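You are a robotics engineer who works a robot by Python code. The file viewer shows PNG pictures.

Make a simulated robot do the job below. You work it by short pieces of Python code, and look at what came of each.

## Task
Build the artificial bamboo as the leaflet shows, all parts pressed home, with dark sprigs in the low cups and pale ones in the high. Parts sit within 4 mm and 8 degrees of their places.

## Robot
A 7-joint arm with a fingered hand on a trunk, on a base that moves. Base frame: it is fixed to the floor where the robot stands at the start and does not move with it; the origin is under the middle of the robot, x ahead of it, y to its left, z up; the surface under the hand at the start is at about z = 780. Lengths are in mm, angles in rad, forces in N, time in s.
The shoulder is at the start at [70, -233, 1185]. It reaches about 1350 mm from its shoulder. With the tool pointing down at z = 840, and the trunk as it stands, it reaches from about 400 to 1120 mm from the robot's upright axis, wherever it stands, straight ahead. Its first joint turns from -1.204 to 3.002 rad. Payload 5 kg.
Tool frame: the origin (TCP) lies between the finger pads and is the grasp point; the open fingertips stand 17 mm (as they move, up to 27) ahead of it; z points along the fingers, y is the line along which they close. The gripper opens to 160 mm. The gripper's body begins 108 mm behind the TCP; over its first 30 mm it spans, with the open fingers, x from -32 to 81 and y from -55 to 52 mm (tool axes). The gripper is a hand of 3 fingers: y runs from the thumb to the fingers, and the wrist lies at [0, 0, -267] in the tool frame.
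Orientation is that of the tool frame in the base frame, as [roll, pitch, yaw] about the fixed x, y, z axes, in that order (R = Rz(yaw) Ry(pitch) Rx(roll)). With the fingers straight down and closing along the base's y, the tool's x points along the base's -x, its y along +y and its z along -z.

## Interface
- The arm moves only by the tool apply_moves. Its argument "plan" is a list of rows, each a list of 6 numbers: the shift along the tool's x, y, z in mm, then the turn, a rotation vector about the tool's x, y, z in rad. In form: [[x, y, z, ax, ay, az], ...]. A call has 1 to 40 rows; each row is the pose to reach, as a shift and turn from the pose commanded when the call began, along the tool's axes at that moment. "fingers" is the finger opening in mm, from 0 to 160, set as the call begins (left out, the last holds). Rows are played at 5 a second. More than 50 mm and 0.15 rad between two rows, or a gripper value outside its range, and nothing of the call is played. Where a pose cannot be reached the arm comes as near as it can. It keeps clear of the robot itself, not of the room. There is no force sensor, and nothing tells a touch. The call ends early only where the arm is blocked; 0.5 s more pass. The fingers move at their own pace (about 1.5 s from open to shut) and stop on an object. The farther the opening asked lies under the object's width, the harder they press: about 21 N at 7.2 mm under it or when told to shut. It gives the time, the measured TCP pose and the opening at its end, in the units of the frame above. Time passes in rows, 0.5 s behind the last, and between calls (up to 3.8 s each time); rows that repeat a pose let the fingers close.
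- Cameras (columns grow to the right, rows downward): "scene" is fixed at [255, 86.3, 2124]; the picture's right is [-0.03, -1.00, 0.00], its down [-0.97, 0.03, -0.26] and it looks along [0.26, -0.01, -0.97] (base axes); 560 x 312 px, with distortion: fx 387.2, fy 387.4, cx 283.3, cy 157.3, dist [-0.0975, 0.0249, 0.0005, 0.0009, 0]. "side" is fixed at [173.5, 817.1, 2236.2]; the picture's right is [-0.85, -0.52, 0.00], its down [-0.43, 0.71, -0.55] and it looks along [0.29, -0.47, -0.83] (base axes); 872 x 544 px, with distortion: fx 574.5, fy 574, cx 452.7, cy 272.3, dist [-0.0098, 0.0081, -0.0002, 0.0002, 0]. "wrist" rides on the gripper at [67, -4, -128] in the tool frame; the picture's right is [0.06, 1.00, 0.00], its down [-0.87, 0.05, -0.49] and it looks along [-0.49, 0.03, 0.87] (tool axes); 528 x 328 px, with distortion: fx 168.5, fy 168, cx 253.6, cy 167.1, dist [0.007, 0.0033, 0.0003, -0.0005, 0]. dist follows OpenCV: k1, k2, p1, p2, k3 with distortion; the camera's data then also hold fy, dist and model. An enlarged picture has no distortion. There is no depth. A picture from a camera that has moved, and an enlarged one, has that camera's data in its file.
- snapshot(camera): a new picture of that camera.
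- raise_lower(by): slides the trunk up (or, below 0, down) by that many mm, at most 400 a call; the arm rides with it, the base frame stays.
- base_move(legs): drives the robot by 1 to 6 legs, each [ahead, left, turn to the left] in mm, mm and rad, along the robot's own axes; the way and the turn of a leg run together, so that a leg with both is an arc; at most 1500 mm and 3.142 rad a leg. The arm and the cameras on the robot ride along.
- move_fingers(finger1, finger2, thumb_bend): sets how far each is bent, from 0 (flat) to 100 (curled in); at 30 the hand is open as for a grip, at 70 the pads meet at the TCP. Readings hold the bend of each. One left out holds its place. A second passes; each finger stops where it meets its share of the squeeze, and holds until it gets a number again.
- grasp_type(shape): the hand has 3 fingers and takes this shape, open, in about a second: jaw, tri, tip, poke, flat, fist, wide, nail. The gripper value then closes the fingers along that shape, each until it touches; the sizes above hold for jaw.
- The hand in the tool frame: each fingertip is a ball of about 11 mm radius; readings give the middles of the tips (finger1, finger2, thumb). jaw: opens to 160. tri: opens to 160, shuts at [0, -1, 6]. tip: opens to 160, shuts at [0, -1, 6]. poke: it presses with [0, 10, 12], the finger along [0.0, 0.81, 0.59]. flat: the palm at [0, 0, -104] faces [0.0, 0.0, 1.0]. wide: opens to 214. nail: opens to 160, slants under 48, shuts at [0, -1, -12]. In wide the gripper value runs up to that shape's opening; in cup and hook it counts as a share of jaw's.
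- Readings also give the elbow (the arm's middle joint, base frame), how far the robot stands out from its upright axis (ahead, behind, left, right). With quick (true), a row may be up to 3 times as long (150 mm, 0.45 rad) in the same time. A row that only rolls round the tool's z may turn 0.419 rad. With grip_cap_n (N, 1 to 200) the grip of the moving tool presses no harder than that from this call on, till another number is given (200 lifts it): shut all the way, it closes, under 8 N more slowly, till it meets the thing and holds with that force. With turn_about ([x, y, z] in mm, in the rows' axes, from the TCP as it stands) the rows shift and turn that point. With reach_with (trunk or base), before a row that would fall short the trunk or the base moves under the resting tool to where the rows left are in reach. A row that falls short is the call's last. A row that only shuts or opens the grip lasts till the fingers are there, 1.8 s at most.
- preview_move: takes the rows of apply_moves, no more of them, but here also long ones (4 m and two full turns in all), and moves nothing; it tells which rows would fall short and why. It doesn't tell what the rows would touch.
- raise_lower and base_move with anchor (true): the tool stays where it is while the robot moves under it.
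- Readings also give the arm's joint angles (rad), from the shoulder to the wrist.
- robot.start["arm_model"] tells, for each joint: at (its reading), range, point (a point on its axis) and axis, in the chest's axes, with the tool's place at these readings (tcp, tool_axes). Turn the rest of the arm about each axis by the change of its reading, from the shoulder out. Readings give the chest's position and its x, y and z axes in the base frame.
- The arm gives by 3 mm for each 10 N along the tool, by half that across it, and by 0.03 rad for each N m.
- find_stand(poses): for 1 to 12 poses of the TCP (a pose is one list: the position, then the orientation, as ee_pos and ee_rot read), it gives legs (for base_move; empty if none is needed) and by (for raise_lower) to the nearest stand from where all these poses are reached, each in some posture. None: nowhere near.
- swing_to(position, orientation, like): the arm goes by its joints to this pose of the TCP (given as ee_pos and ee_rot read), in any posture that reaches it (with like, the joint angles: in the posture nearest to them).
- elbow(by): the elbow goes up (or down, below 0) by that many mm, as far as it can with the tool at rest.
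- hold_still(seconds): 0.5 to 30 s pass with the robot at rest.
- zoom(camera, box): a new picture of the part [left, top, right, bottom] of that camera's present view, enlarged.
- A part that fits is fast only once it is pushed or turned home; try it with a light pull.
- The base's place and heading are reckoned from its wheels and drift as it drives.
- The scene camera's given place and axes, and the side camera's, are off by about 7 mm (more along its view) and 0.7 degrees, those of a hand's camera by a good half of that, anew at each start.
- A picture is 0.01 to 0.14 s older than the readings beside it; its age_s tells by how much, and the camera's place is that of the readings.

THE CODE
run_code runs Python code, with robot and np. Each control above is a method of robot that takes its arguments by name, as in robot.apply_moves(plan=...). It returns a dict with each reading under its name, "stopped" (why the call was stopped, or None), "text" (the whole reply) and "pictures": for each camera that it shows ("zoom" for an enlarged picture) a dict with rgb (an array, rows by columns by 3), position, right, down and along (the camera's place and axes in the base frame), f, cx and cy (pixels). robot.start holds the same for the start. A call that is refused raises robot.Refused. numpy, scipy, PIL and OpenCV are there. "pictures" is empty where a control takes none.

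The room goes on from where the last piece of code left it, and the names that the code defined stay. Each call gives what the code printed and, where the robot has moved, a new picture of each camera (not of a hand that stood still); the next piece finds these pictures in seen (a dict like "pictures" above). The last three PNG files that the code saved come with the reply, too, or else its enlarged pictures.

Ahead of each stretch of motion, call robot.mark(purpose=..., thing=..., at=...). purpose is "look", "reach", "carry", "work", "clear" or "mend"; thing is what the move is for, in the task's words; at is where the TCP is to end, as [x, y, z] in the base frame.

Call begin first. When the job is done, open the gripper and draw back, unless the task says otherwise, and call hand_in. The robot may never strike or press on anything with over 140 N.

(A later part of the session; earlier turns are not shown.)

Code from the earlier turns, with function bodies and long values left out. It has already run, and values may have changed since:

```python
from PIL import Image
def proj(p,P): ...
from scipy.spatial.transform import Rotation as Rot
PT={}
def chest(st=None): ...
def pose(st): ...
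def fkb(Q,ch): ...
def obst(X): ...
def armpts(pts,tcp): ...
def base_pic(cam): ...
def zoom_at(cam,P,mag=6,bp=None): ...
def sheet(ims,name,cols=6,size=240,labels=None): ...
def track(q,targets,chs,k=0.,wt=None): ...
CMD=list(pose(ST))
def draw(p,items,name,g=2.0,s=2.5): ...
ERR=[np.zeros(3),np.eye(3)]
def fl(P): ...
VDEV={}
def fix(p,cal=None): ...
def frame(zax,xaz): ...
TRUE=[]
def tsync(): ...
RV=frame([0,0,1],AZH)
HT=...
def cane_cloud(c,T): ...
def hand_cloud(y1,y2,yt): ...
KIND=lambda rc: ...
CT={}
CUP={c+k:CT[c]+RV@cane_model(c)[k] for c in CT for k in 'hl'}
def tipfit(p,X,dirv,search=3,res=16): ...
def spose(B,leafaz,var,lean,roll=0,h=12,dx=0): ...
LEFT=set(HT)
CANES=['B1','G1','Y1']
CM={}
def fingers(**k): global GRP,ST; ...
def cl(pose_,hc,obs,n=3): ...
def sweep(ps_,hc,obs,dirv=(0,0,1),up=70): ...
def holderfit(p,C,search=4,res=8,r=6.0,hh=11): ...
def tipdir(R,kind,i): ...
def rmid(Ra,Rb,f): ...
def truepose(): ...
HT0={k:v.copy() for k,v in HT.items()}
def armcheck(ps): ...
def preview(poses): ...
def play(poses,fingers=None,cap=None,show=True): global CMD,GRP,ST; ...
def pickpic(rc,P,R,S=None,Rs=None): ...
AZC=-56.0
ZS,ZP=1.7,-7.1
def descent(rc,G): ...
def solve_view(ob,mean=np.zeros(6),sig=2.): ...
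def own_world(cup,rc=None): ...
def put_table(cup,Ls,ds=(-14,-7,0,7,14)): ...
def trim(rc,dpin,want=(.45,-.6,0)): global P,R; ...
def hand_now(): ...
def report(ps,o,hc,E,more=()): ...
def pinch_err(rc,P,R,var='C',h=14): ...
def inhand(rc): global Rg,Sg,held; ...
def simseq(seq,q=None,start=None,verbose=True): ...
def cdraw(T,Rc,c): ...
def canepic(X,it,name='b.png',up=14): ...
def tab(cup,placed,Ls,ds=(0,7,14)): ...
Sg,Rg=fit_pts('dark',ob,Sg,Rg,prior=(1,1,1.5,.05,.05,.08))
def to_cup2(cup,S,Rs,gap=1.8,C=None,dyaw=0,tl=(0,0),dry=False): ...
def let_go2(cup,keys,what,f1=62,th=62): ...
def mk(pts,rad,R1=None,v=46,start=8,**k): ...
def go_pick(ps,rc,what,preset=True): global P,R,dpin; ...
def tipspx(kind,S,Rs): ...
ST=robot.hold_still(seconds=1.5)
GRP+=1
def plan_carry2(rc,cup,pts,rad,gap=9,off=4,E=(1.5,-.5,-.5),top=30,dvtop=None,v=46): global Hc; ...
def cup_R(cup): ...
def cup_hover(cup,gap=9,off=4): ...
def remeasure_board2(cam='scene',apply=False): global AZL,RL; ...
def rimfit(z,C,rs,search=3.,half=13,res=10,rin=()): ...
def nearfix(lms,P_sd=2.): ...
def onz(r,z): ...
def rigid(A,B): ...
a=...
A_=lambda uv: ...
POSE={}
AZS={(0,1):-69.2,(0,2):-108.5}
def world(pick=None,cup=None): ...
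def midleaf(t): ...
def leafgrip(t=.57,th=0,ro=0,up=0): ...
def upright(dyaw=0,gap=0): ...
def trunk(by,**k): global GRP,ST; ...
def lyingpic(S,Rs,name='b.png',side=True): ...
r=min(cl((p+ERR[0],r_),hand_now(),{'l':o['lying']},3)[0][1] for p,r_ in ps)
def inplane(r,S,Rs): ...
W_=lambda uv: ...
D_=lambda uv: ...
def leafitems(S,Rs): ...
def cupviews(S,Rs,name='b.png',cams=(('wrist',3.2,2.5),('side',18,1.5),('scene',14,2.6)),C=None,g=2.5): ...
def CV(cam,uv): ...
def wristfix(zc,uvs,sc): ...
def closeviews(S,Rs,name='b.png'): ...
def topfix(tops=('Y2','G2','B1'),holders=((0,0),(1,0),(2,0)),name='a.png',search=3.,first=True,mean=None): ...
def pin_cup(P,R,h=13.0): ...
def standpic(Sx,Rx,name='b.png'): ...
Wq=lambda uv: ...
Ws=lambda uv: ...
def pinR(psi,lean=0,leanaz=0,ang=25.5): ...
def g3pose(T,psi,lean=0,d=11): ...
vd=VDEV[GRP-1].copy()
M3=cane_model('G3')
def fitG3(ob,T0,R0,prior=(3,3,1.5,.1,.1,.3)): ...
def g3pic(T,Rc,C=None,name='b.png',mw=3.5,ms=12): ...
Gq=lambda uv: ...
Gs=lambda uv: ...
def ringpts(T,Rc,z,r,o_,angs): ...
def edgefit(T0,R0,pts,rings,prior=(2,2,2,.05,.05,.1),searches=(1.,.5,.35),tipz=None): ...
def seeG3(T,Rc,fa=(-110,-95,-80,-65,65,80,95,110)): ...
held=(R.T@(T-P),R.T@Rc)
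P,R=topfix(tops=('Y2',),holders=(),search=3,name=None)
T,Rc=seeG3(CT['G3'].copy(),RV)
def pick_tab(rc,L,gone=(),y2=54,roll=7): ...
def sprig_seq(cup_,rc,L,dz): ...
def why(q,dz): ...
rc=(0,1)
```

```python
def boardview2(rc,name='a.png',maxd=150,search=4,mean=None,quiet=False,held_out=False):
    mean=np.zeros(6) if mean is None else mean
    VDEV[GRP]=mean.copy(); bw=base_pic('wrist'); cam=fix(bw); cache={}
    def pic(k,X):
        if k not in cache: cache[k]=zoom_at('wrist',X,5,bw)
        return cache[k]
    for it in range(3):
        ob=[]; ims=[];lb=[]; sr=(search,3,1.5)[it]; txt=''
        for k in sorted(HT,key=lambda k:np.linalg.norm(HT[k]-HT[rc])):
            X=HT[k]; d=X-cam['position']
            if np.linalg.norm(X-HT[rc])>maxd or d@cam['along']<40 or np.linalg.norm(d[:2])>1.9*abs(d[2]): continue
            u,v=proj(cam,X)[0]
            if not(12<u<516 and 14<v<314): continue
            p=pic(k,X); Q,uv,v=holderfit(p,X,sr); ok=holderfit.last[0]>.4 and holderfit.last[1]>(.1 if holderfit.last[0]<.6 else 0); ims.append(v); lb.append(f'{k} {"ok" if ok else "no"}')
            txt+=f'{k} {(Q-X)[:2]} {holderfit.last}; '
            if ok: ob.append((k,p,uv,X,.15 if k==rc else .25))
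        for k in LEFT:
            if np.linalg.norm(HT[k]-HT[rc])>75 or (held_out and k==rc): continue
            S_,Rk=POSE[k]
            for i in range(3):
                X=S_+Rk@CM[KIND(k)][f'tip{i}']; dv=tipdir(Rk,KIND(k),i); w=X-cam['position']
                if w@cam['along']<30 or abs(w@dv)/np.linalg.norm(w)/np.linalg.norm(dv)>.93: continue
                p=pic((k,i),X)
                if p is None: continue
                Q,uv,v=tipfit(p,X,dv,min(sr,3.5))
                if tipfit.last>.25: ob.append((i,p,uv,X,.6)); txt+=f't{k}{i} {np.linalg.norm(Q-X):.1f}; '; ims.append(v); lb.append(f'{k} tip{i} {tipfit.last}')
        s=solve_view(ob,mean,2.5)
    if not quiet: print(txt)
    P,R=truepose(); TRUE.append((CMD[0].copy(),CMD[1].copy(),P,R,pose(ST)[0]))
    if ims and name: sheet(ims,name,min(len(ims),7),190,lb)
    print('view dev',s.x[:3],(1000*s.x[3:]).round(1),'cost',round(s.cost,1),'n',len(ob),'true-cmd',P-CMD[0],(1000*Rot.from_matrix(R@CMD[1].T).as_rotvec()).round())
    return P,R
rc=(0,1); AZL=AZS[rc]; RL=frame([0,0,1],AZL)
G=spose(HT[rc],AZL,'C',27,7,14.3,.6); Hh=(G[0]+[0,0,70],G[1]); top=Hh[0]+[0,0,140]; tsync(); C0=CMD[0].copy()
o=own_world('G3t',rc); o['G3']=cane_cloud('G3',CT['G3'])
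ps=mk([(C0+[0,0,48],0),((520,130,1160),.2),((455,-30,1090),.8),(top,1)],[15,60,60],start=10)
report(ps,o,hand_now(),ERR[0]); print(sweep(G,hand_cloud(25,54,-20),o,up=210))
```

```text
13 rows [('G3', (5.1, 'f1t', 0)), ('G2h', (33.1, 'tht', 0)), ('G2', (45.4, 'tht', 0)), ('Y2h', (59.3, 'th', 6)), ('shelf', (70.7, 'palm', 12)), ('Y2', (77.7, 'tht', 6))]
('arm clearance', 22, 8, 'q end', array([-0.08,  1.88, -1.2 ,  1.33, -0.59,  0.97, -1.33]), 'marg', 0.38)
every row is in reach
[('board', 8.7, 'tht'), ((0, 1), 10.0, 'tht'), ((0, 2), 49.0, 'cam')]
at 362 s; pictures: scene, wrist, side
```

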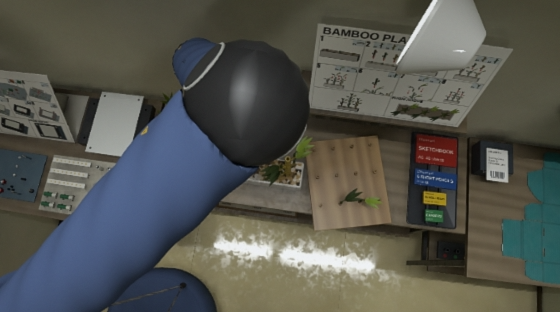

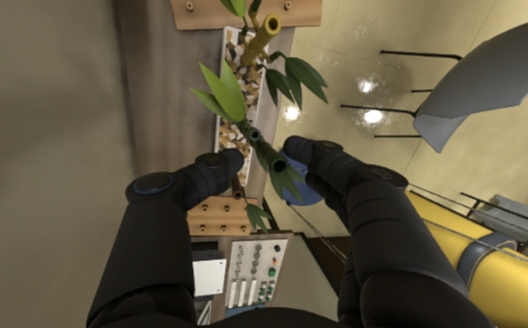

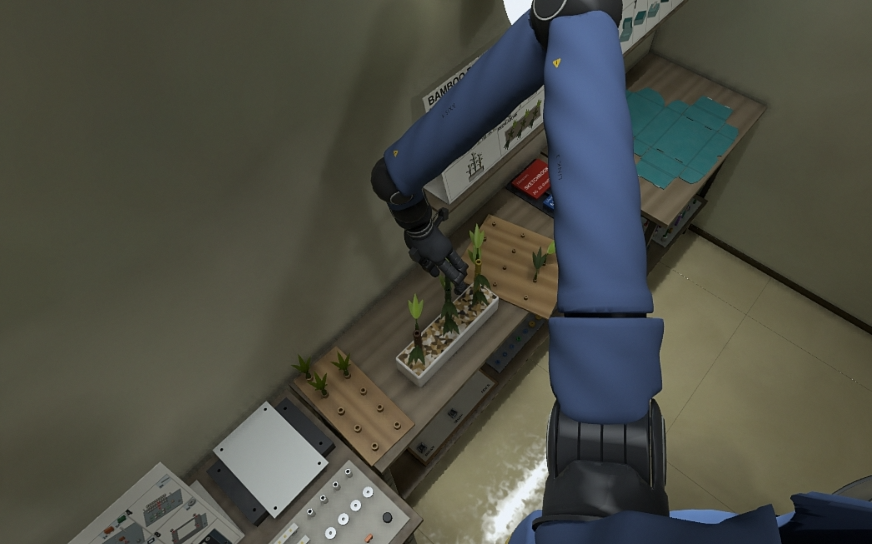

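```python
ps=mk([(C0+[-3,-2,10],0),(C0+[-4,-3,50],0),((505,130,1155),.15),((440,-20,1075),.75),(top,1)],[3,15,60,60],start=10)
report(ps,o,hand_now(),ERR[0]); tr=track(ST['joint angles'],ps,chest(ST)); print([why(t[0],0)[:2] for t in tr[5::2]])
assert preview(ps).startswith('every row')
robot.mark(purpose='reach',thing='dark sprig',at=fl(G[0])); play(ps)
print([why(ST['joint angles'],dz)[:2] for dz in (0,-50,-100,-140)])
```

```text
13 rows [('G3', (6.4, 'f1t', 0)), ('G2h', (32.5, 'tht', 0)), ('G2', (44.8, 'tht', 0)), ('Y2h', (58.7, 'th', 7)), ('shelf', (70.7, 'palm', 12)), ('Y2', (74.1, 'tht', 6))]
('arm clearance', 30, 10, 'q end', array([-0.08,  1.88, -1.2 ,  1.33, -0.59,  0.97, -1.33]), 'marg', 0.37)
every row is in reach
[(13, 81), (13, 41), (12, 30), (12, 32)]
t 365.1 rows 13 tcp [ 454.   -89.8 1027. ] err [ 0.35 -0.62 -0.17] rot err(mrad) [-3.  0. -1.] gap 42.0 q [-0.08  1.9  -1.21  1.36 -0.56  0.96 -1.3 ] elb [ 338.   57. 1682.]
[(12, 33), (11, 61), (18, 50), (18, 39)]
at 365 s; pictures: scene, wrist, side
```

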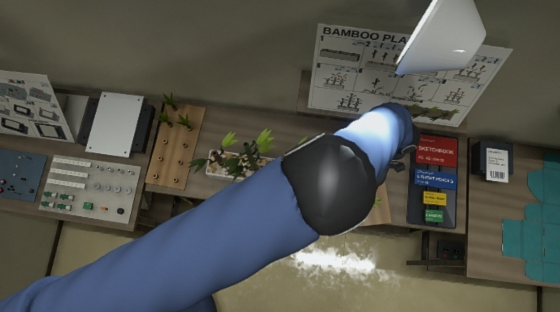

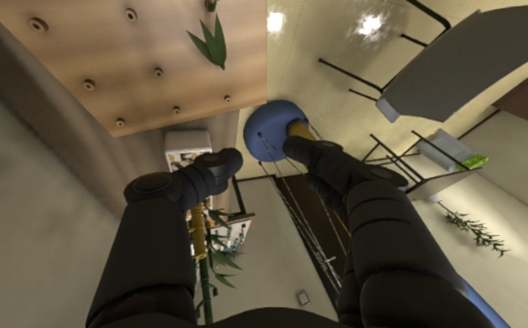

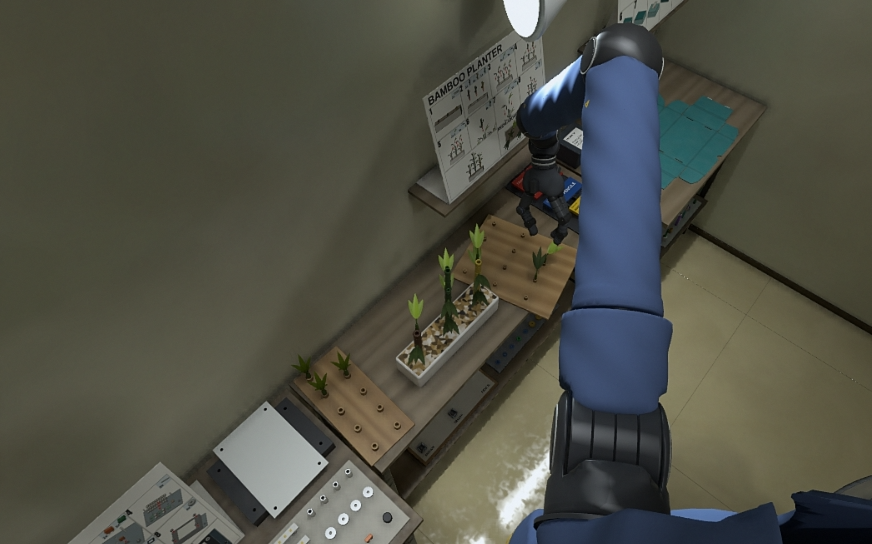

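```python
bs=base_pic('side'); ims=[]; RIMS={'t':(np.arange(6.1,6.9,.15),np.arange(5.0,5.8,.15)),'h':(np.arange(4.2,5.1,.15),np.arange(2.4,3.3,.15))}; RIMS['l']=RIMS['h']; obs3=[]
for cam in ('side','scene'):
    for k in 'thl':
        X=CT['G3'] if k=='t' else CUP['G3'+k]; p=zoom_at(cam,X,10); Q,v=rimfit(p,X,RIMS[k][0],2,half=11,res=10,rin=RIMS[k][1]); print(cam,k,(Q-X).round(2),rimfit.last); ims.append(v)
sheet(ims,'a.png',6,220,['st','sh','sl','ct','ch','cl'])
s=zoom_at('side',CT['G2']+[0,0,25],14); Image.fromarray(draw(s,cdraw(CT['G3'],RV,'G3'),None,2.5,1.7)[:,400:1100]).save('b.png')
```

```text
side t [-0.2 -0.1  0. ] (0.65, 0.76, 6.85, 5.15)
side h [-0.4  0.2  0. ] (0.86, 0.71, 4.95, 2.85)
side l [-0.1 -0.1  0. ] (0.59, 0.79, 4.8, 2.85)
scene t [-0.4 -0.3  0. ] (0.75, 0.73, 6.4, 5.45)
scene h [-0.2 -0.1  0. ] (0.8, 0.76, 4.8, 3.0)
scene l [ 0.1 -0.3  0. ] (0.79, 0.76, 4.8, 3.0)
at 365 s; pictures: a.png, b.png
```

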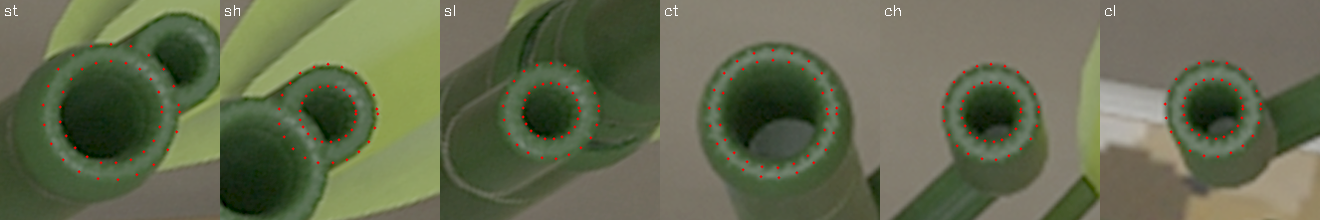

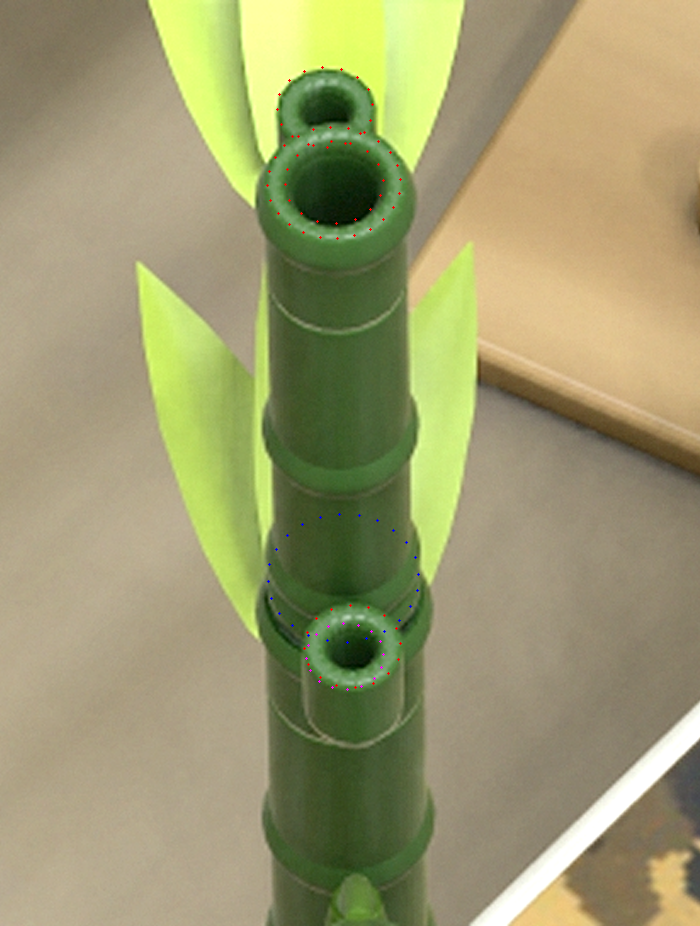

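```python
CT['G3']=CT['G3']+[-.25,-.15,0]; CUP['G3h']=CUP['G3h']+[-.25,.05,0]; CUP['G3l']=CUP['G3l']+[0,-.15,0]
PT['G3t']=CT['G3'].copy(); PT['G3h']=CUP['G3h'].copy(); PT['G3l']=CUP['G3l'].copy()
trunk(-140); fingers(finger1=63,thumb_bend=66.8)
P,R=boardview2(rc,name='c.png',search=6); tsync(); assert np.linalg.norm(ERR[0])<8
ps=descent(rc,G); r=sorted([cl((p+ERR[0],r_),hand_now(),world(rc))[0] for p,r_ in ps],key=lambda x:x[1])[0]; a=armcheck(ps); print(r,a)
assert r[1]>4 and a[1]>10 and preview(ps).startswith('every row')
vd=VDEV[GRP].copy(); play(ps); P,R=boardview2(rc,mean=vd,search=3.5); dpin=pinch_err(rc,P,R); pickpic(rc,P,R,*POSE[rc])
```

```text
trunk moved -134.4 tcp [454.6 -88.2 887.7] err [ 0.95  0.98 -5.07] None q [-0.08  1.9  -1.21  1.36 -0.56  0.96 -1.31]
bend [63.0, 48.0, 66.0] tips [[15.6, 23.8, 7.5], [-14.9, 55.0, 5.0], [0.3, -20.0, 4.8]] gap 32.4
(0, 1) [1.3 0.1] (0.06, 0.05); (0, 2) [0.4 0. ] (0.64, 0.2); (0, 0) [0.  0.3] (0.75, 0.58); (1, 1) [-0.1  0.1] (0.66, 0.54); (1, 2) [0.  0.1] (0.8, 0.6); (1, 0) [0. 0.] (0.69, 0.61); t(0, 1)0 0.6; t(0, 1)1 1.2; t(0, 1)2 1.0; 
view dev [-1.4  -0.73 -1.47] [ 7.6 -1.7  3.8] cost 9.1 n 8 true-cmd [ 1.93 -1.6  -7.67] [-13.   1.   1.]
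Traceback (most recent call last):
  File "code336", line 4, in <module>
    P,R=boardview2(rc,name='c.png',search=6); tsync(); assert np.linalg.norm(ERR[0])<8
                                                              ^^^^^^^^^^^^^^^^^^^^^^^^
AssertionError
at 368 s; pictures: scene, wrist, side, c.png
```

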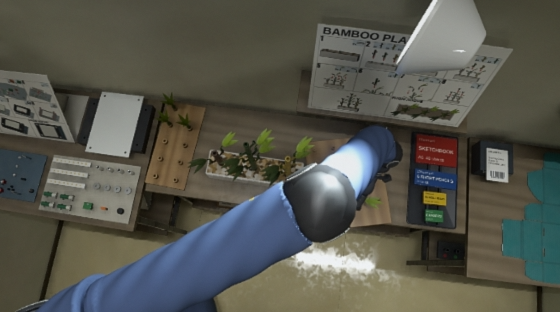

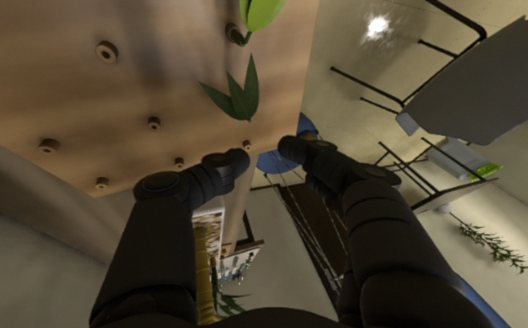

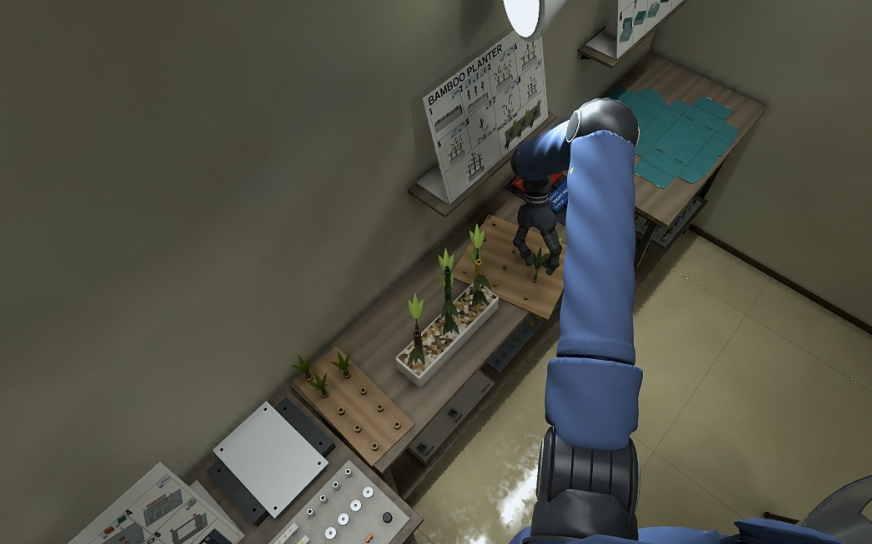

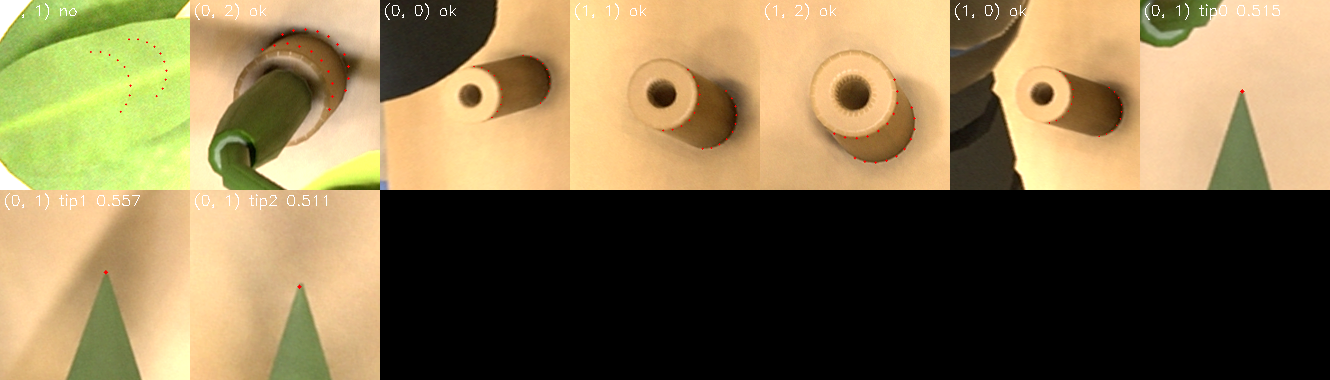

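```python
CMD[0]=CMD[0]-[0,0,5.]; tsync()
ps=descent(rc,G); r=sorted([cl((p+ERR[0],r_),hand_now(),world(rc))[0] for p,r_ in ps],key=lambda x:x[1])[0]; a=armcheck(ps); print(r,a)
assert r[1]>4 and a[1]>10 and preview(ps).startswith('every row')
vd=VDEV[GRP].copy(); play(ps); P,R=boardview2(rc,mean=vd,search=3.5); dpin=pinch_err(rc,P,R); pickpic(rc,P,R,*POSE[rc])
```

```text
('board', 8.3, 'tht') ('arm clearance', 21, 4, 'q end', array([-0.15,  1.77, -1.13,  1.24, -0.59,  0.95, -1.35]), 'marg', 0.7)
t 369.6 rows 5 tcp [451.2 -87.1 817.9] err [-0.52  0.48 -1.94] rot err(mrad) [-3.  4.  1.] gap 32.1 q [-0.14  1.78 -1.15  1.27 -0.56  0.94 -1.32] elb [ 341.   44. 1481.]
(0, 1) [-0.1  0.1] (0.7, 0.16); (0, 2) [0.4 0. ] (0.63, 0.04); (0, 0) [ 0.4 -0.3] (0.16, 0.57); (1, 1) [-0.2 -0.2] (0.61, 0.27); (1, 2) [0.1 0. ] (0.78, 0.43); (1, 0) [-0.5 -0.1] (0.08, 0.03); t(0, 1)0 0.6; t(0, 1)2 1.3; 
view dev [-1.12 -1.03 -2.29] [ 9.6 -2.6  3.9] cost 4.3 n 6 true-cmd [ 1.39 -1.53 -4.19] [-15.   3.  -2.]
stem from pinch point: along leaf, toward finger, up [ 0.5  -0.5   1.19]
at 370 s; pictures: scene, wrist, side, a.png, b.png
```

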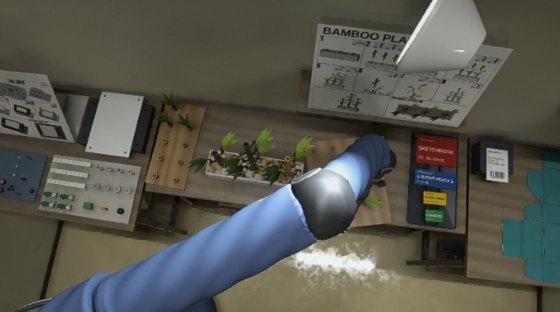

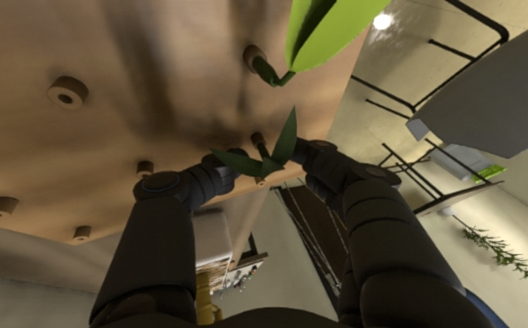

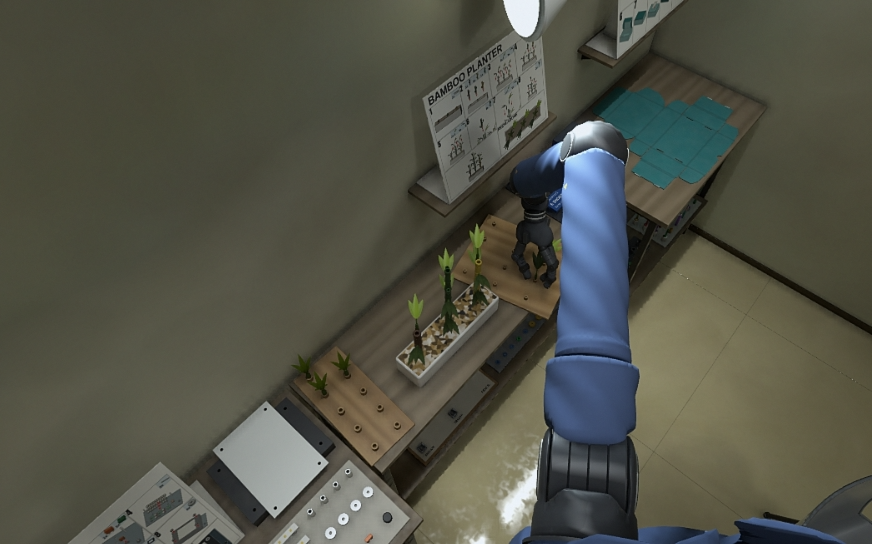

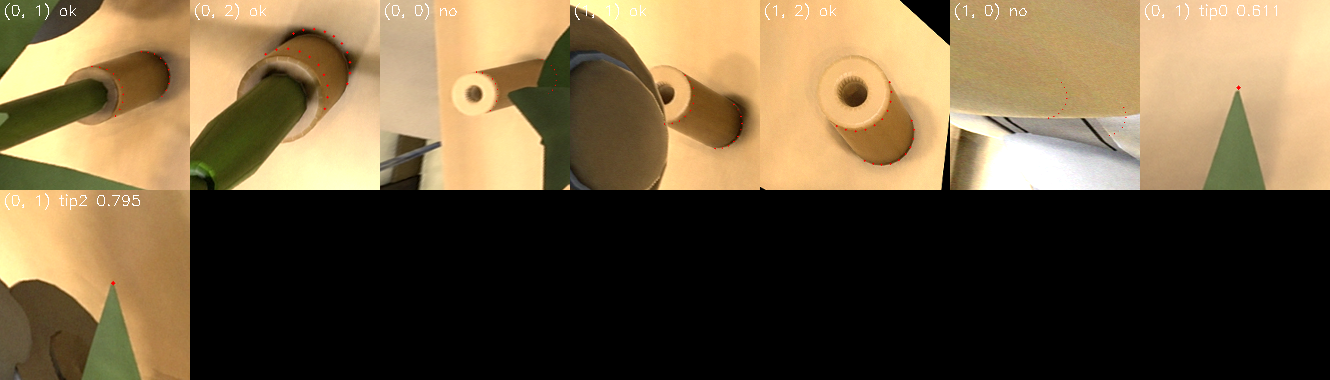

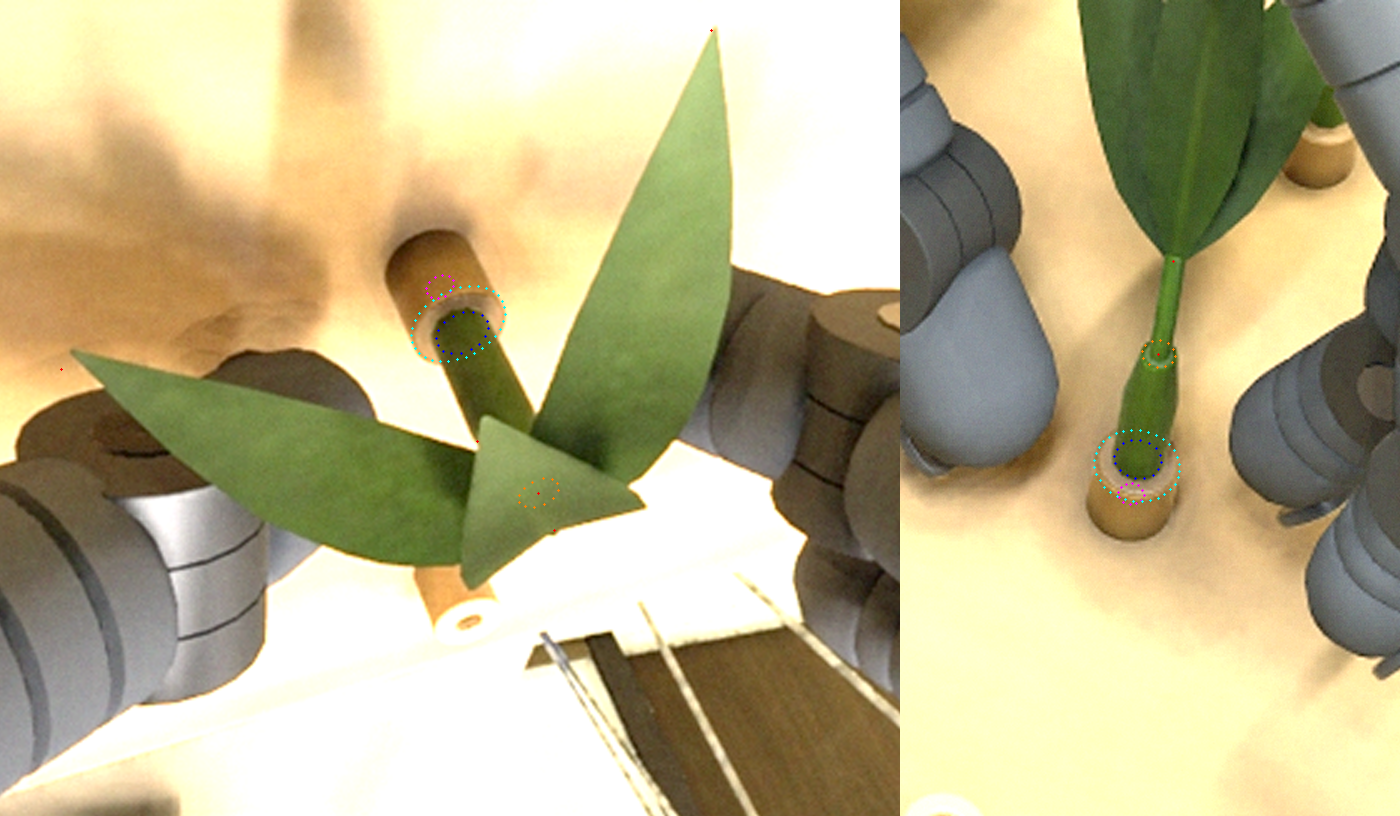

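```python
dpin=trim(rc,dpin,want=(.15,-.2,0)); print(dpin)
```

```text
t 370.1 rows 1 tcp [451.4 -88.  819.4] err [-1.02 -0.35 -1.52] rot err(mrad) [-1.  3.  2.] gap 32.1 q [-0.14  1.78 -1.15  1.27 -0.57  0.94 -1.32] elb [ 343.   45. 1484.]
view dev [-1.9  -0.84 -0.77] [11.  -3.7  4.4] cost 4.0 n 6 true-cmd [ 1.44 -2.6  -3.62] [-16.   2.  -0.]
stem from pinch point: along leaf, toward finger, up [-0.84 -0.2  -0.45]
[-0.84  0.2  -0.45]
at 370 s; pictures: scene, wrist, side, a.png
```

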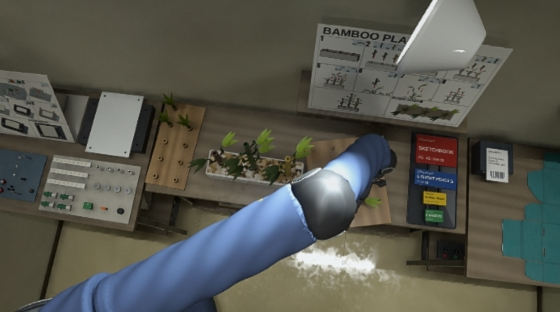

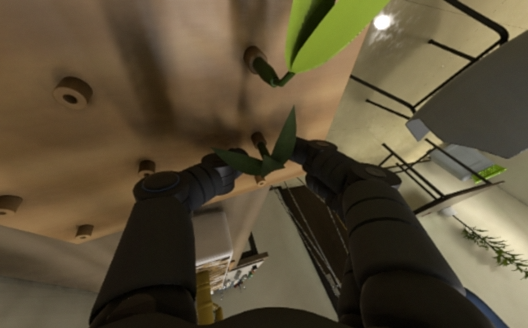

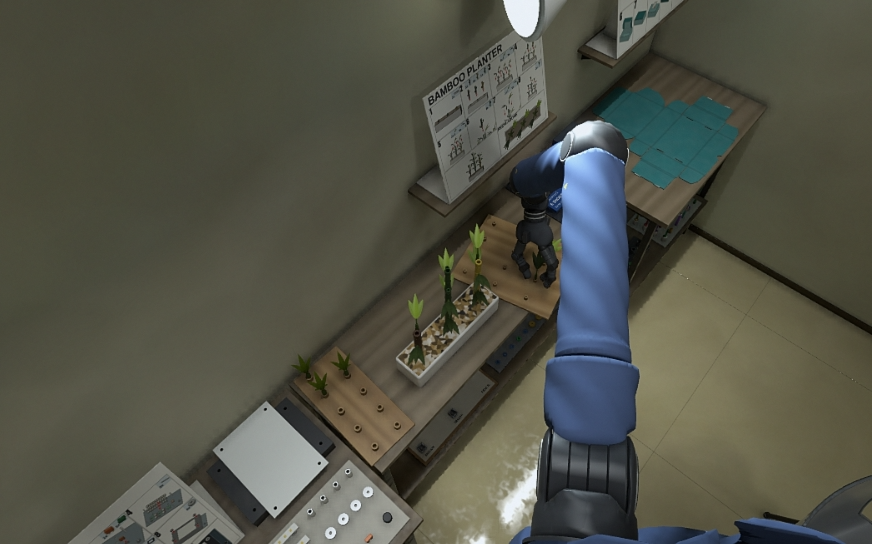

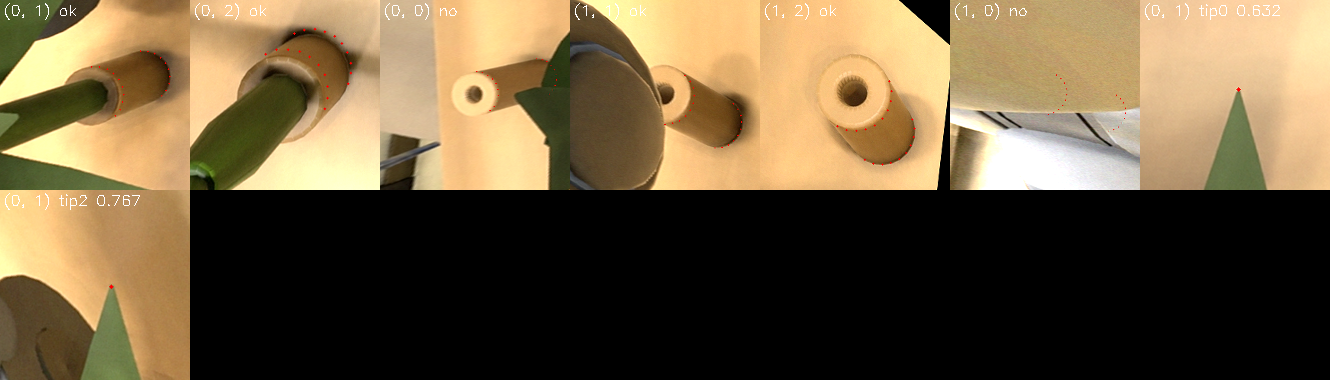

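```python
dpin=trim(rc,dpin,want=(.55,0,-.4)); print(dpin)
```

```text
t 370.6 rows 1 tcp [452.5 -85.3 820.5] err [ 0.35  1.12 -0.37] rot err(mrad) [-2.  3.  2.] gap 32.1 q [-0.14  1.79 -1.15  1.28 -0.57  0.94 -1.32] elb [ 343.   45. 1484.]
view dev [-2.76 -1.32  0.08] [12.4 -4.5  3.9] cost 3.8 n 6 true-cmd [ 2.32 -1.53 -3.53] [-17.   2.  -1.]
stem from pinch point: along leaf, toward finger, up [ 1.09  1.18 -0.51]
[ 1.09 -1.18 -0.51]
at 371 s; pictures: scene, wrist, side, a.png
```

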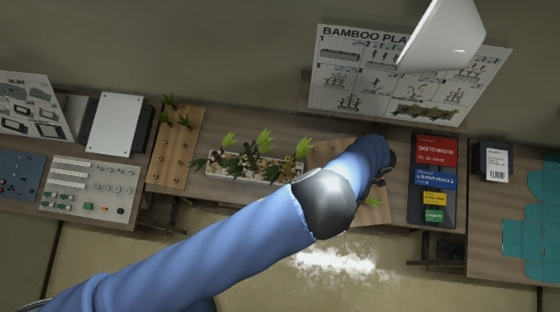

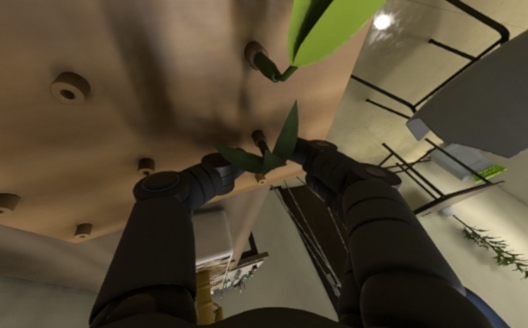

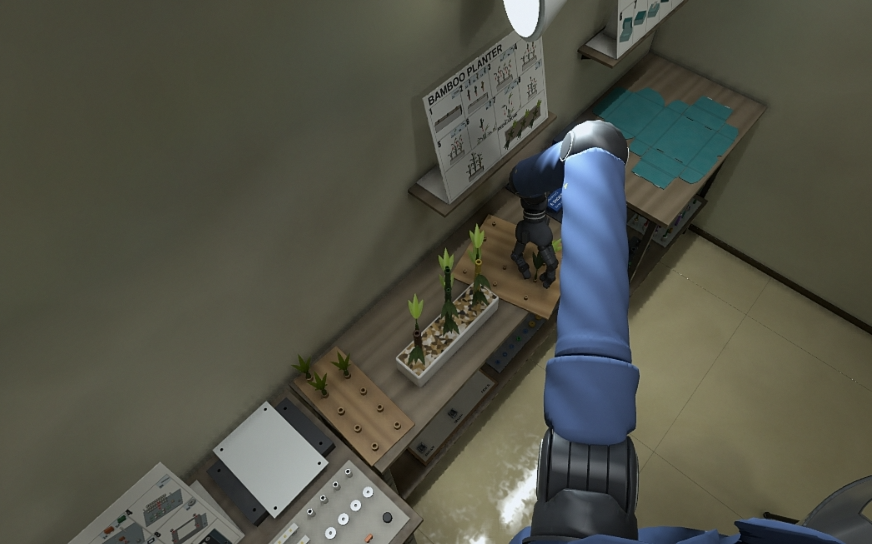

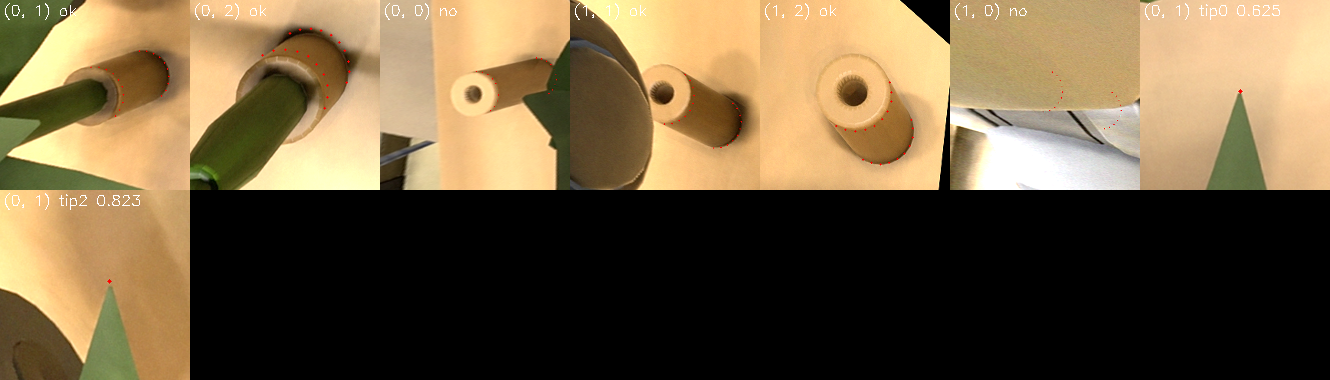

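```python
dpin=trim(rc,dpin,want=(.75,-.45,-.5)); print(dpin)
```

```text
t 371.0 rows 1 tcp [453.1 -86.7 819.9] err [ 1.46  0.24 -0.97] rot err(mrad) [-1.  3.  2.] gap 32.1 q [-0.14  1.79 -1.15  1.27 -0.57  0.94 -1.32] elb [ 343.   45. 1484.]
view dev [-2.68 -0.31 -0.34] [12.9 -5.4  4.8] cost 3.6 n 6 true-cmd [ 2.25 -2.   -3.46] [-18.   1.  -1.]
stem from pinch point: along leaf, toward finger, up [ 0.36  0.3  -0.56]
[ 0.36 -0.3  -0.56]
at 371 s; pictures: scene, wrist, side, a.png
```

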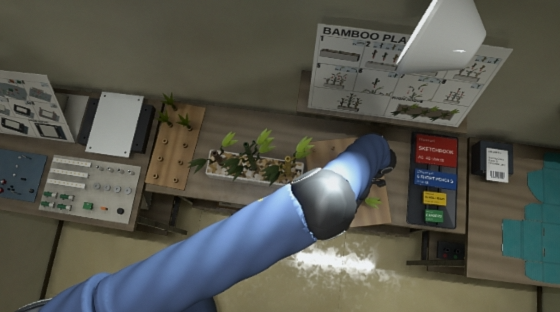

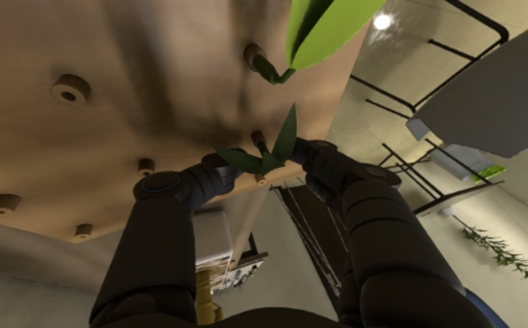

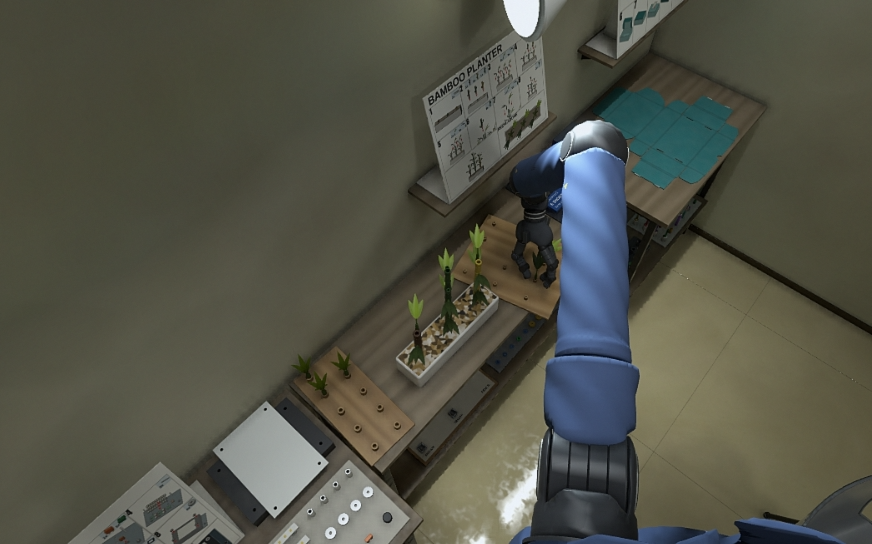

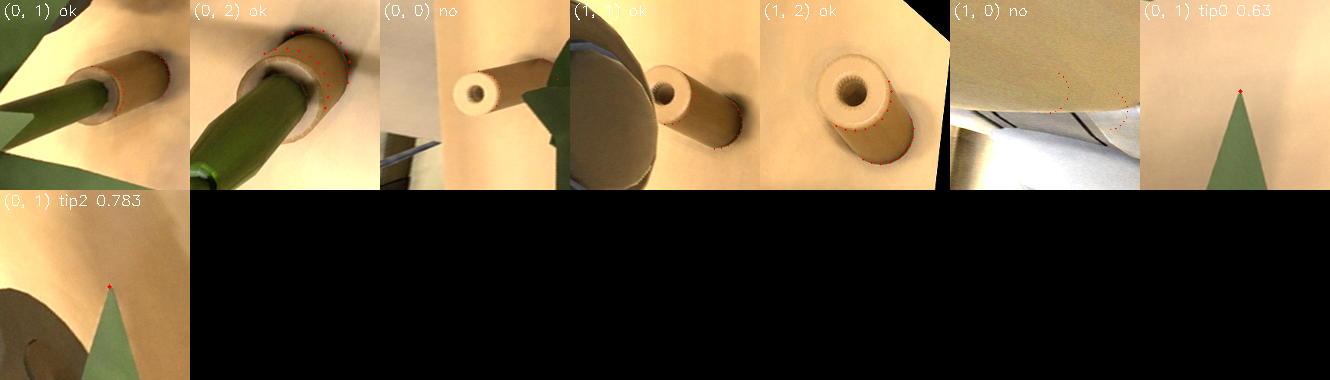

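```python
def pinch(rc,th=75):
    global P,R,Sg,Rg,held
    vd=VDEV[GRP].copy(); fingers(finger1=76,thumb_bend=th)
    P,R=boardview2(rc,mean=vd*[1,1,1,.6,.6,.6],held_out=True,search=3,name=None,quiet=True)
    return inhand(rc)
pinch(rc)
```

```text
bend [69.0, 48.0, 73.0] tips [[15.7, 15.8, 3.5], [-14.9, 55.0, 5.0], [0.0, -3.2, 0.7]] gap 9.0
view dev [-3.25 -0.84 -1.35] [ 7.7 -4.3  4. ] cost 0.5 n 3 true-cmd [ 3.38 -2.67 -3.25] [-13.   0.  -1.]
mask seed [10.1 -2.9 -2.7] -4.3
resid [('tip0', 0.13), ('tip1', 0.38), ('tip2', 0.32), ('pt', 0.14)] seat [446.64 -93.56 798.1 ] tilt [-3.14  0.64] yaw -57.6 peg sd [0.35 0.3  0.58]
held [11.5   1.47 18.23] roll 11.6
pinch line ahead of stem 2.8 height 17.0 tips in sprig axes [  2.33 -12.46  16.71] [ 3.31 12.32 17.27]
at 372 s; pictures: scene, wrist, side, a.png, b.png
```

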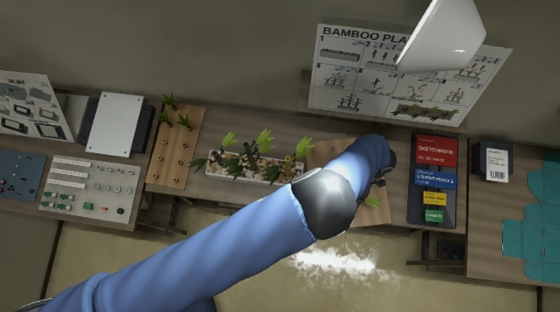

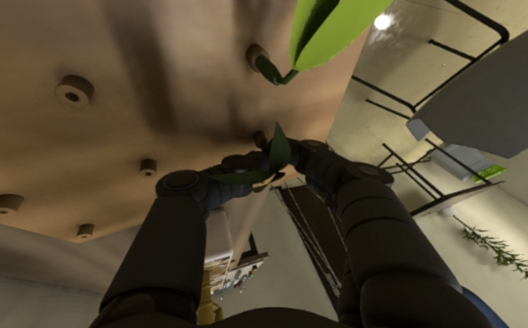

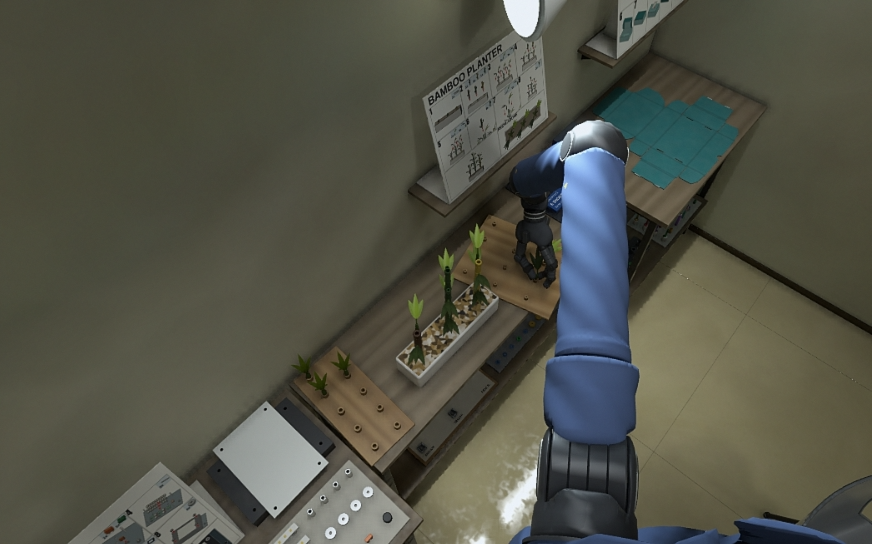

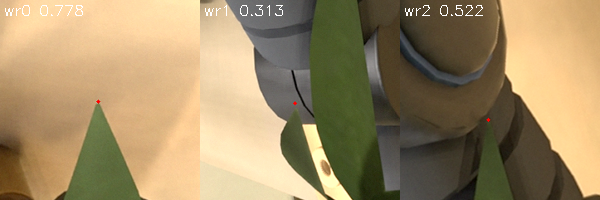

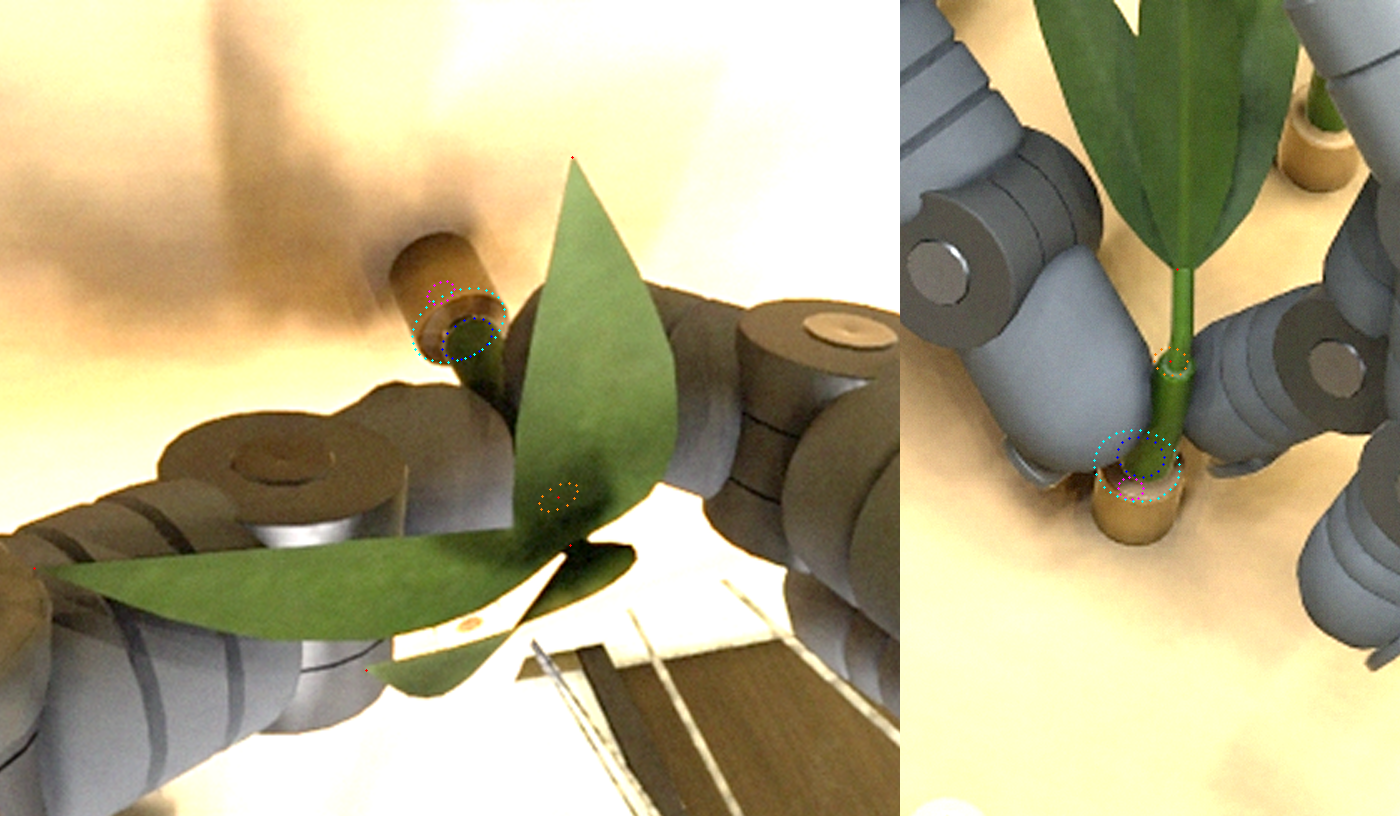

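```python
P,R=truepose(); pickpic((0,1),P,R,Sg,Rg)
print(HT,HT0,AZS,POSE,ZP,ZS,AZL)
print(pose(ST),CMD[0])
```

```text
{(0, 0): array([442.69, -25.39, 797.3 ]), (0, 1): array([446.83, -93.54, 797.3 ]), (0, 2): array([ 450.97, -161.7 ,  797.3 ]), (0, 3): array([ 455.11, -229.85,  797.3 ]), (1, 0): array([542.91, -19.3 , 797.3 ]), (1, 1): array([547.05, -87.45, 797.3 ]), (1, 2): array([ 551.18, -155.6 ,  797.3 ]), (1, 3): array([ 555.32, -223.76,  797.3 ]), (2, 0): array([643.12, -13.21, 797.3 ]), (2, 1): array([647.26, -81.36, 797.3 ]), (2, 2): array([ 651.4 , -149.51,  797.3 ]), (2, 3): array([ 655.54, -217.66,  797.3 ])} {(0, 0): array([515.42, -42.07, 797.3 ]), (0, 1): array([ 502.27, -109.07,  797.3 ]), (0, 2): array([ 489.12, -176.07,  797.3 ]), (0, 3): array([ 475.97, -243.07,  797.3 ]), (1, 0): array([613.94, -61.4 , 797.3 ]), (1, 1): array([ 600.79, -128.4 ,  797.3 ]), (1, 2): array([ 587.64, -195.4 ,  797.3 ]), (1, 3): array([ 574.49, -262.4 ,  797.3 ]), (2, 0): array([712.46, -80.73, 797.3 ]), (2, 1): array([ 699.31, -147.73,  797.3 ]), (2, 2): array([ 686.16, -214.73,  797.3 ]), (2, 3): array([ 673.01, -281.73,  797.3 ])} {(0, 1): -69.2, (0, 2): -108.5} {(0, 1): (array([446.86, -93.56, 797.17]), array([[ 0.35,  0.93,  0.01],
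       [-0.93,  0.36, -0.02],
       [-0.02, -0.01,  1.  ]])), (0, 2): (array([ 450.95, -161.74,  797.19]), array([[-0.32,  0.95, -0.  ],
       [-0.95, -0.32, -0.02],
       [-0.02, -0.01,  1.  ]]))} -7.1 1.7 -69.2
(array([453.6, -86.7, 819.6]), array([[-0.16, -0.95, -0.28],
       [-0.93,  0.05,  0.37],
       [-0.34,  0.32, -0.88]])) [451.64 -86.94 820.87]
at 372 s; pictures: b.png
```

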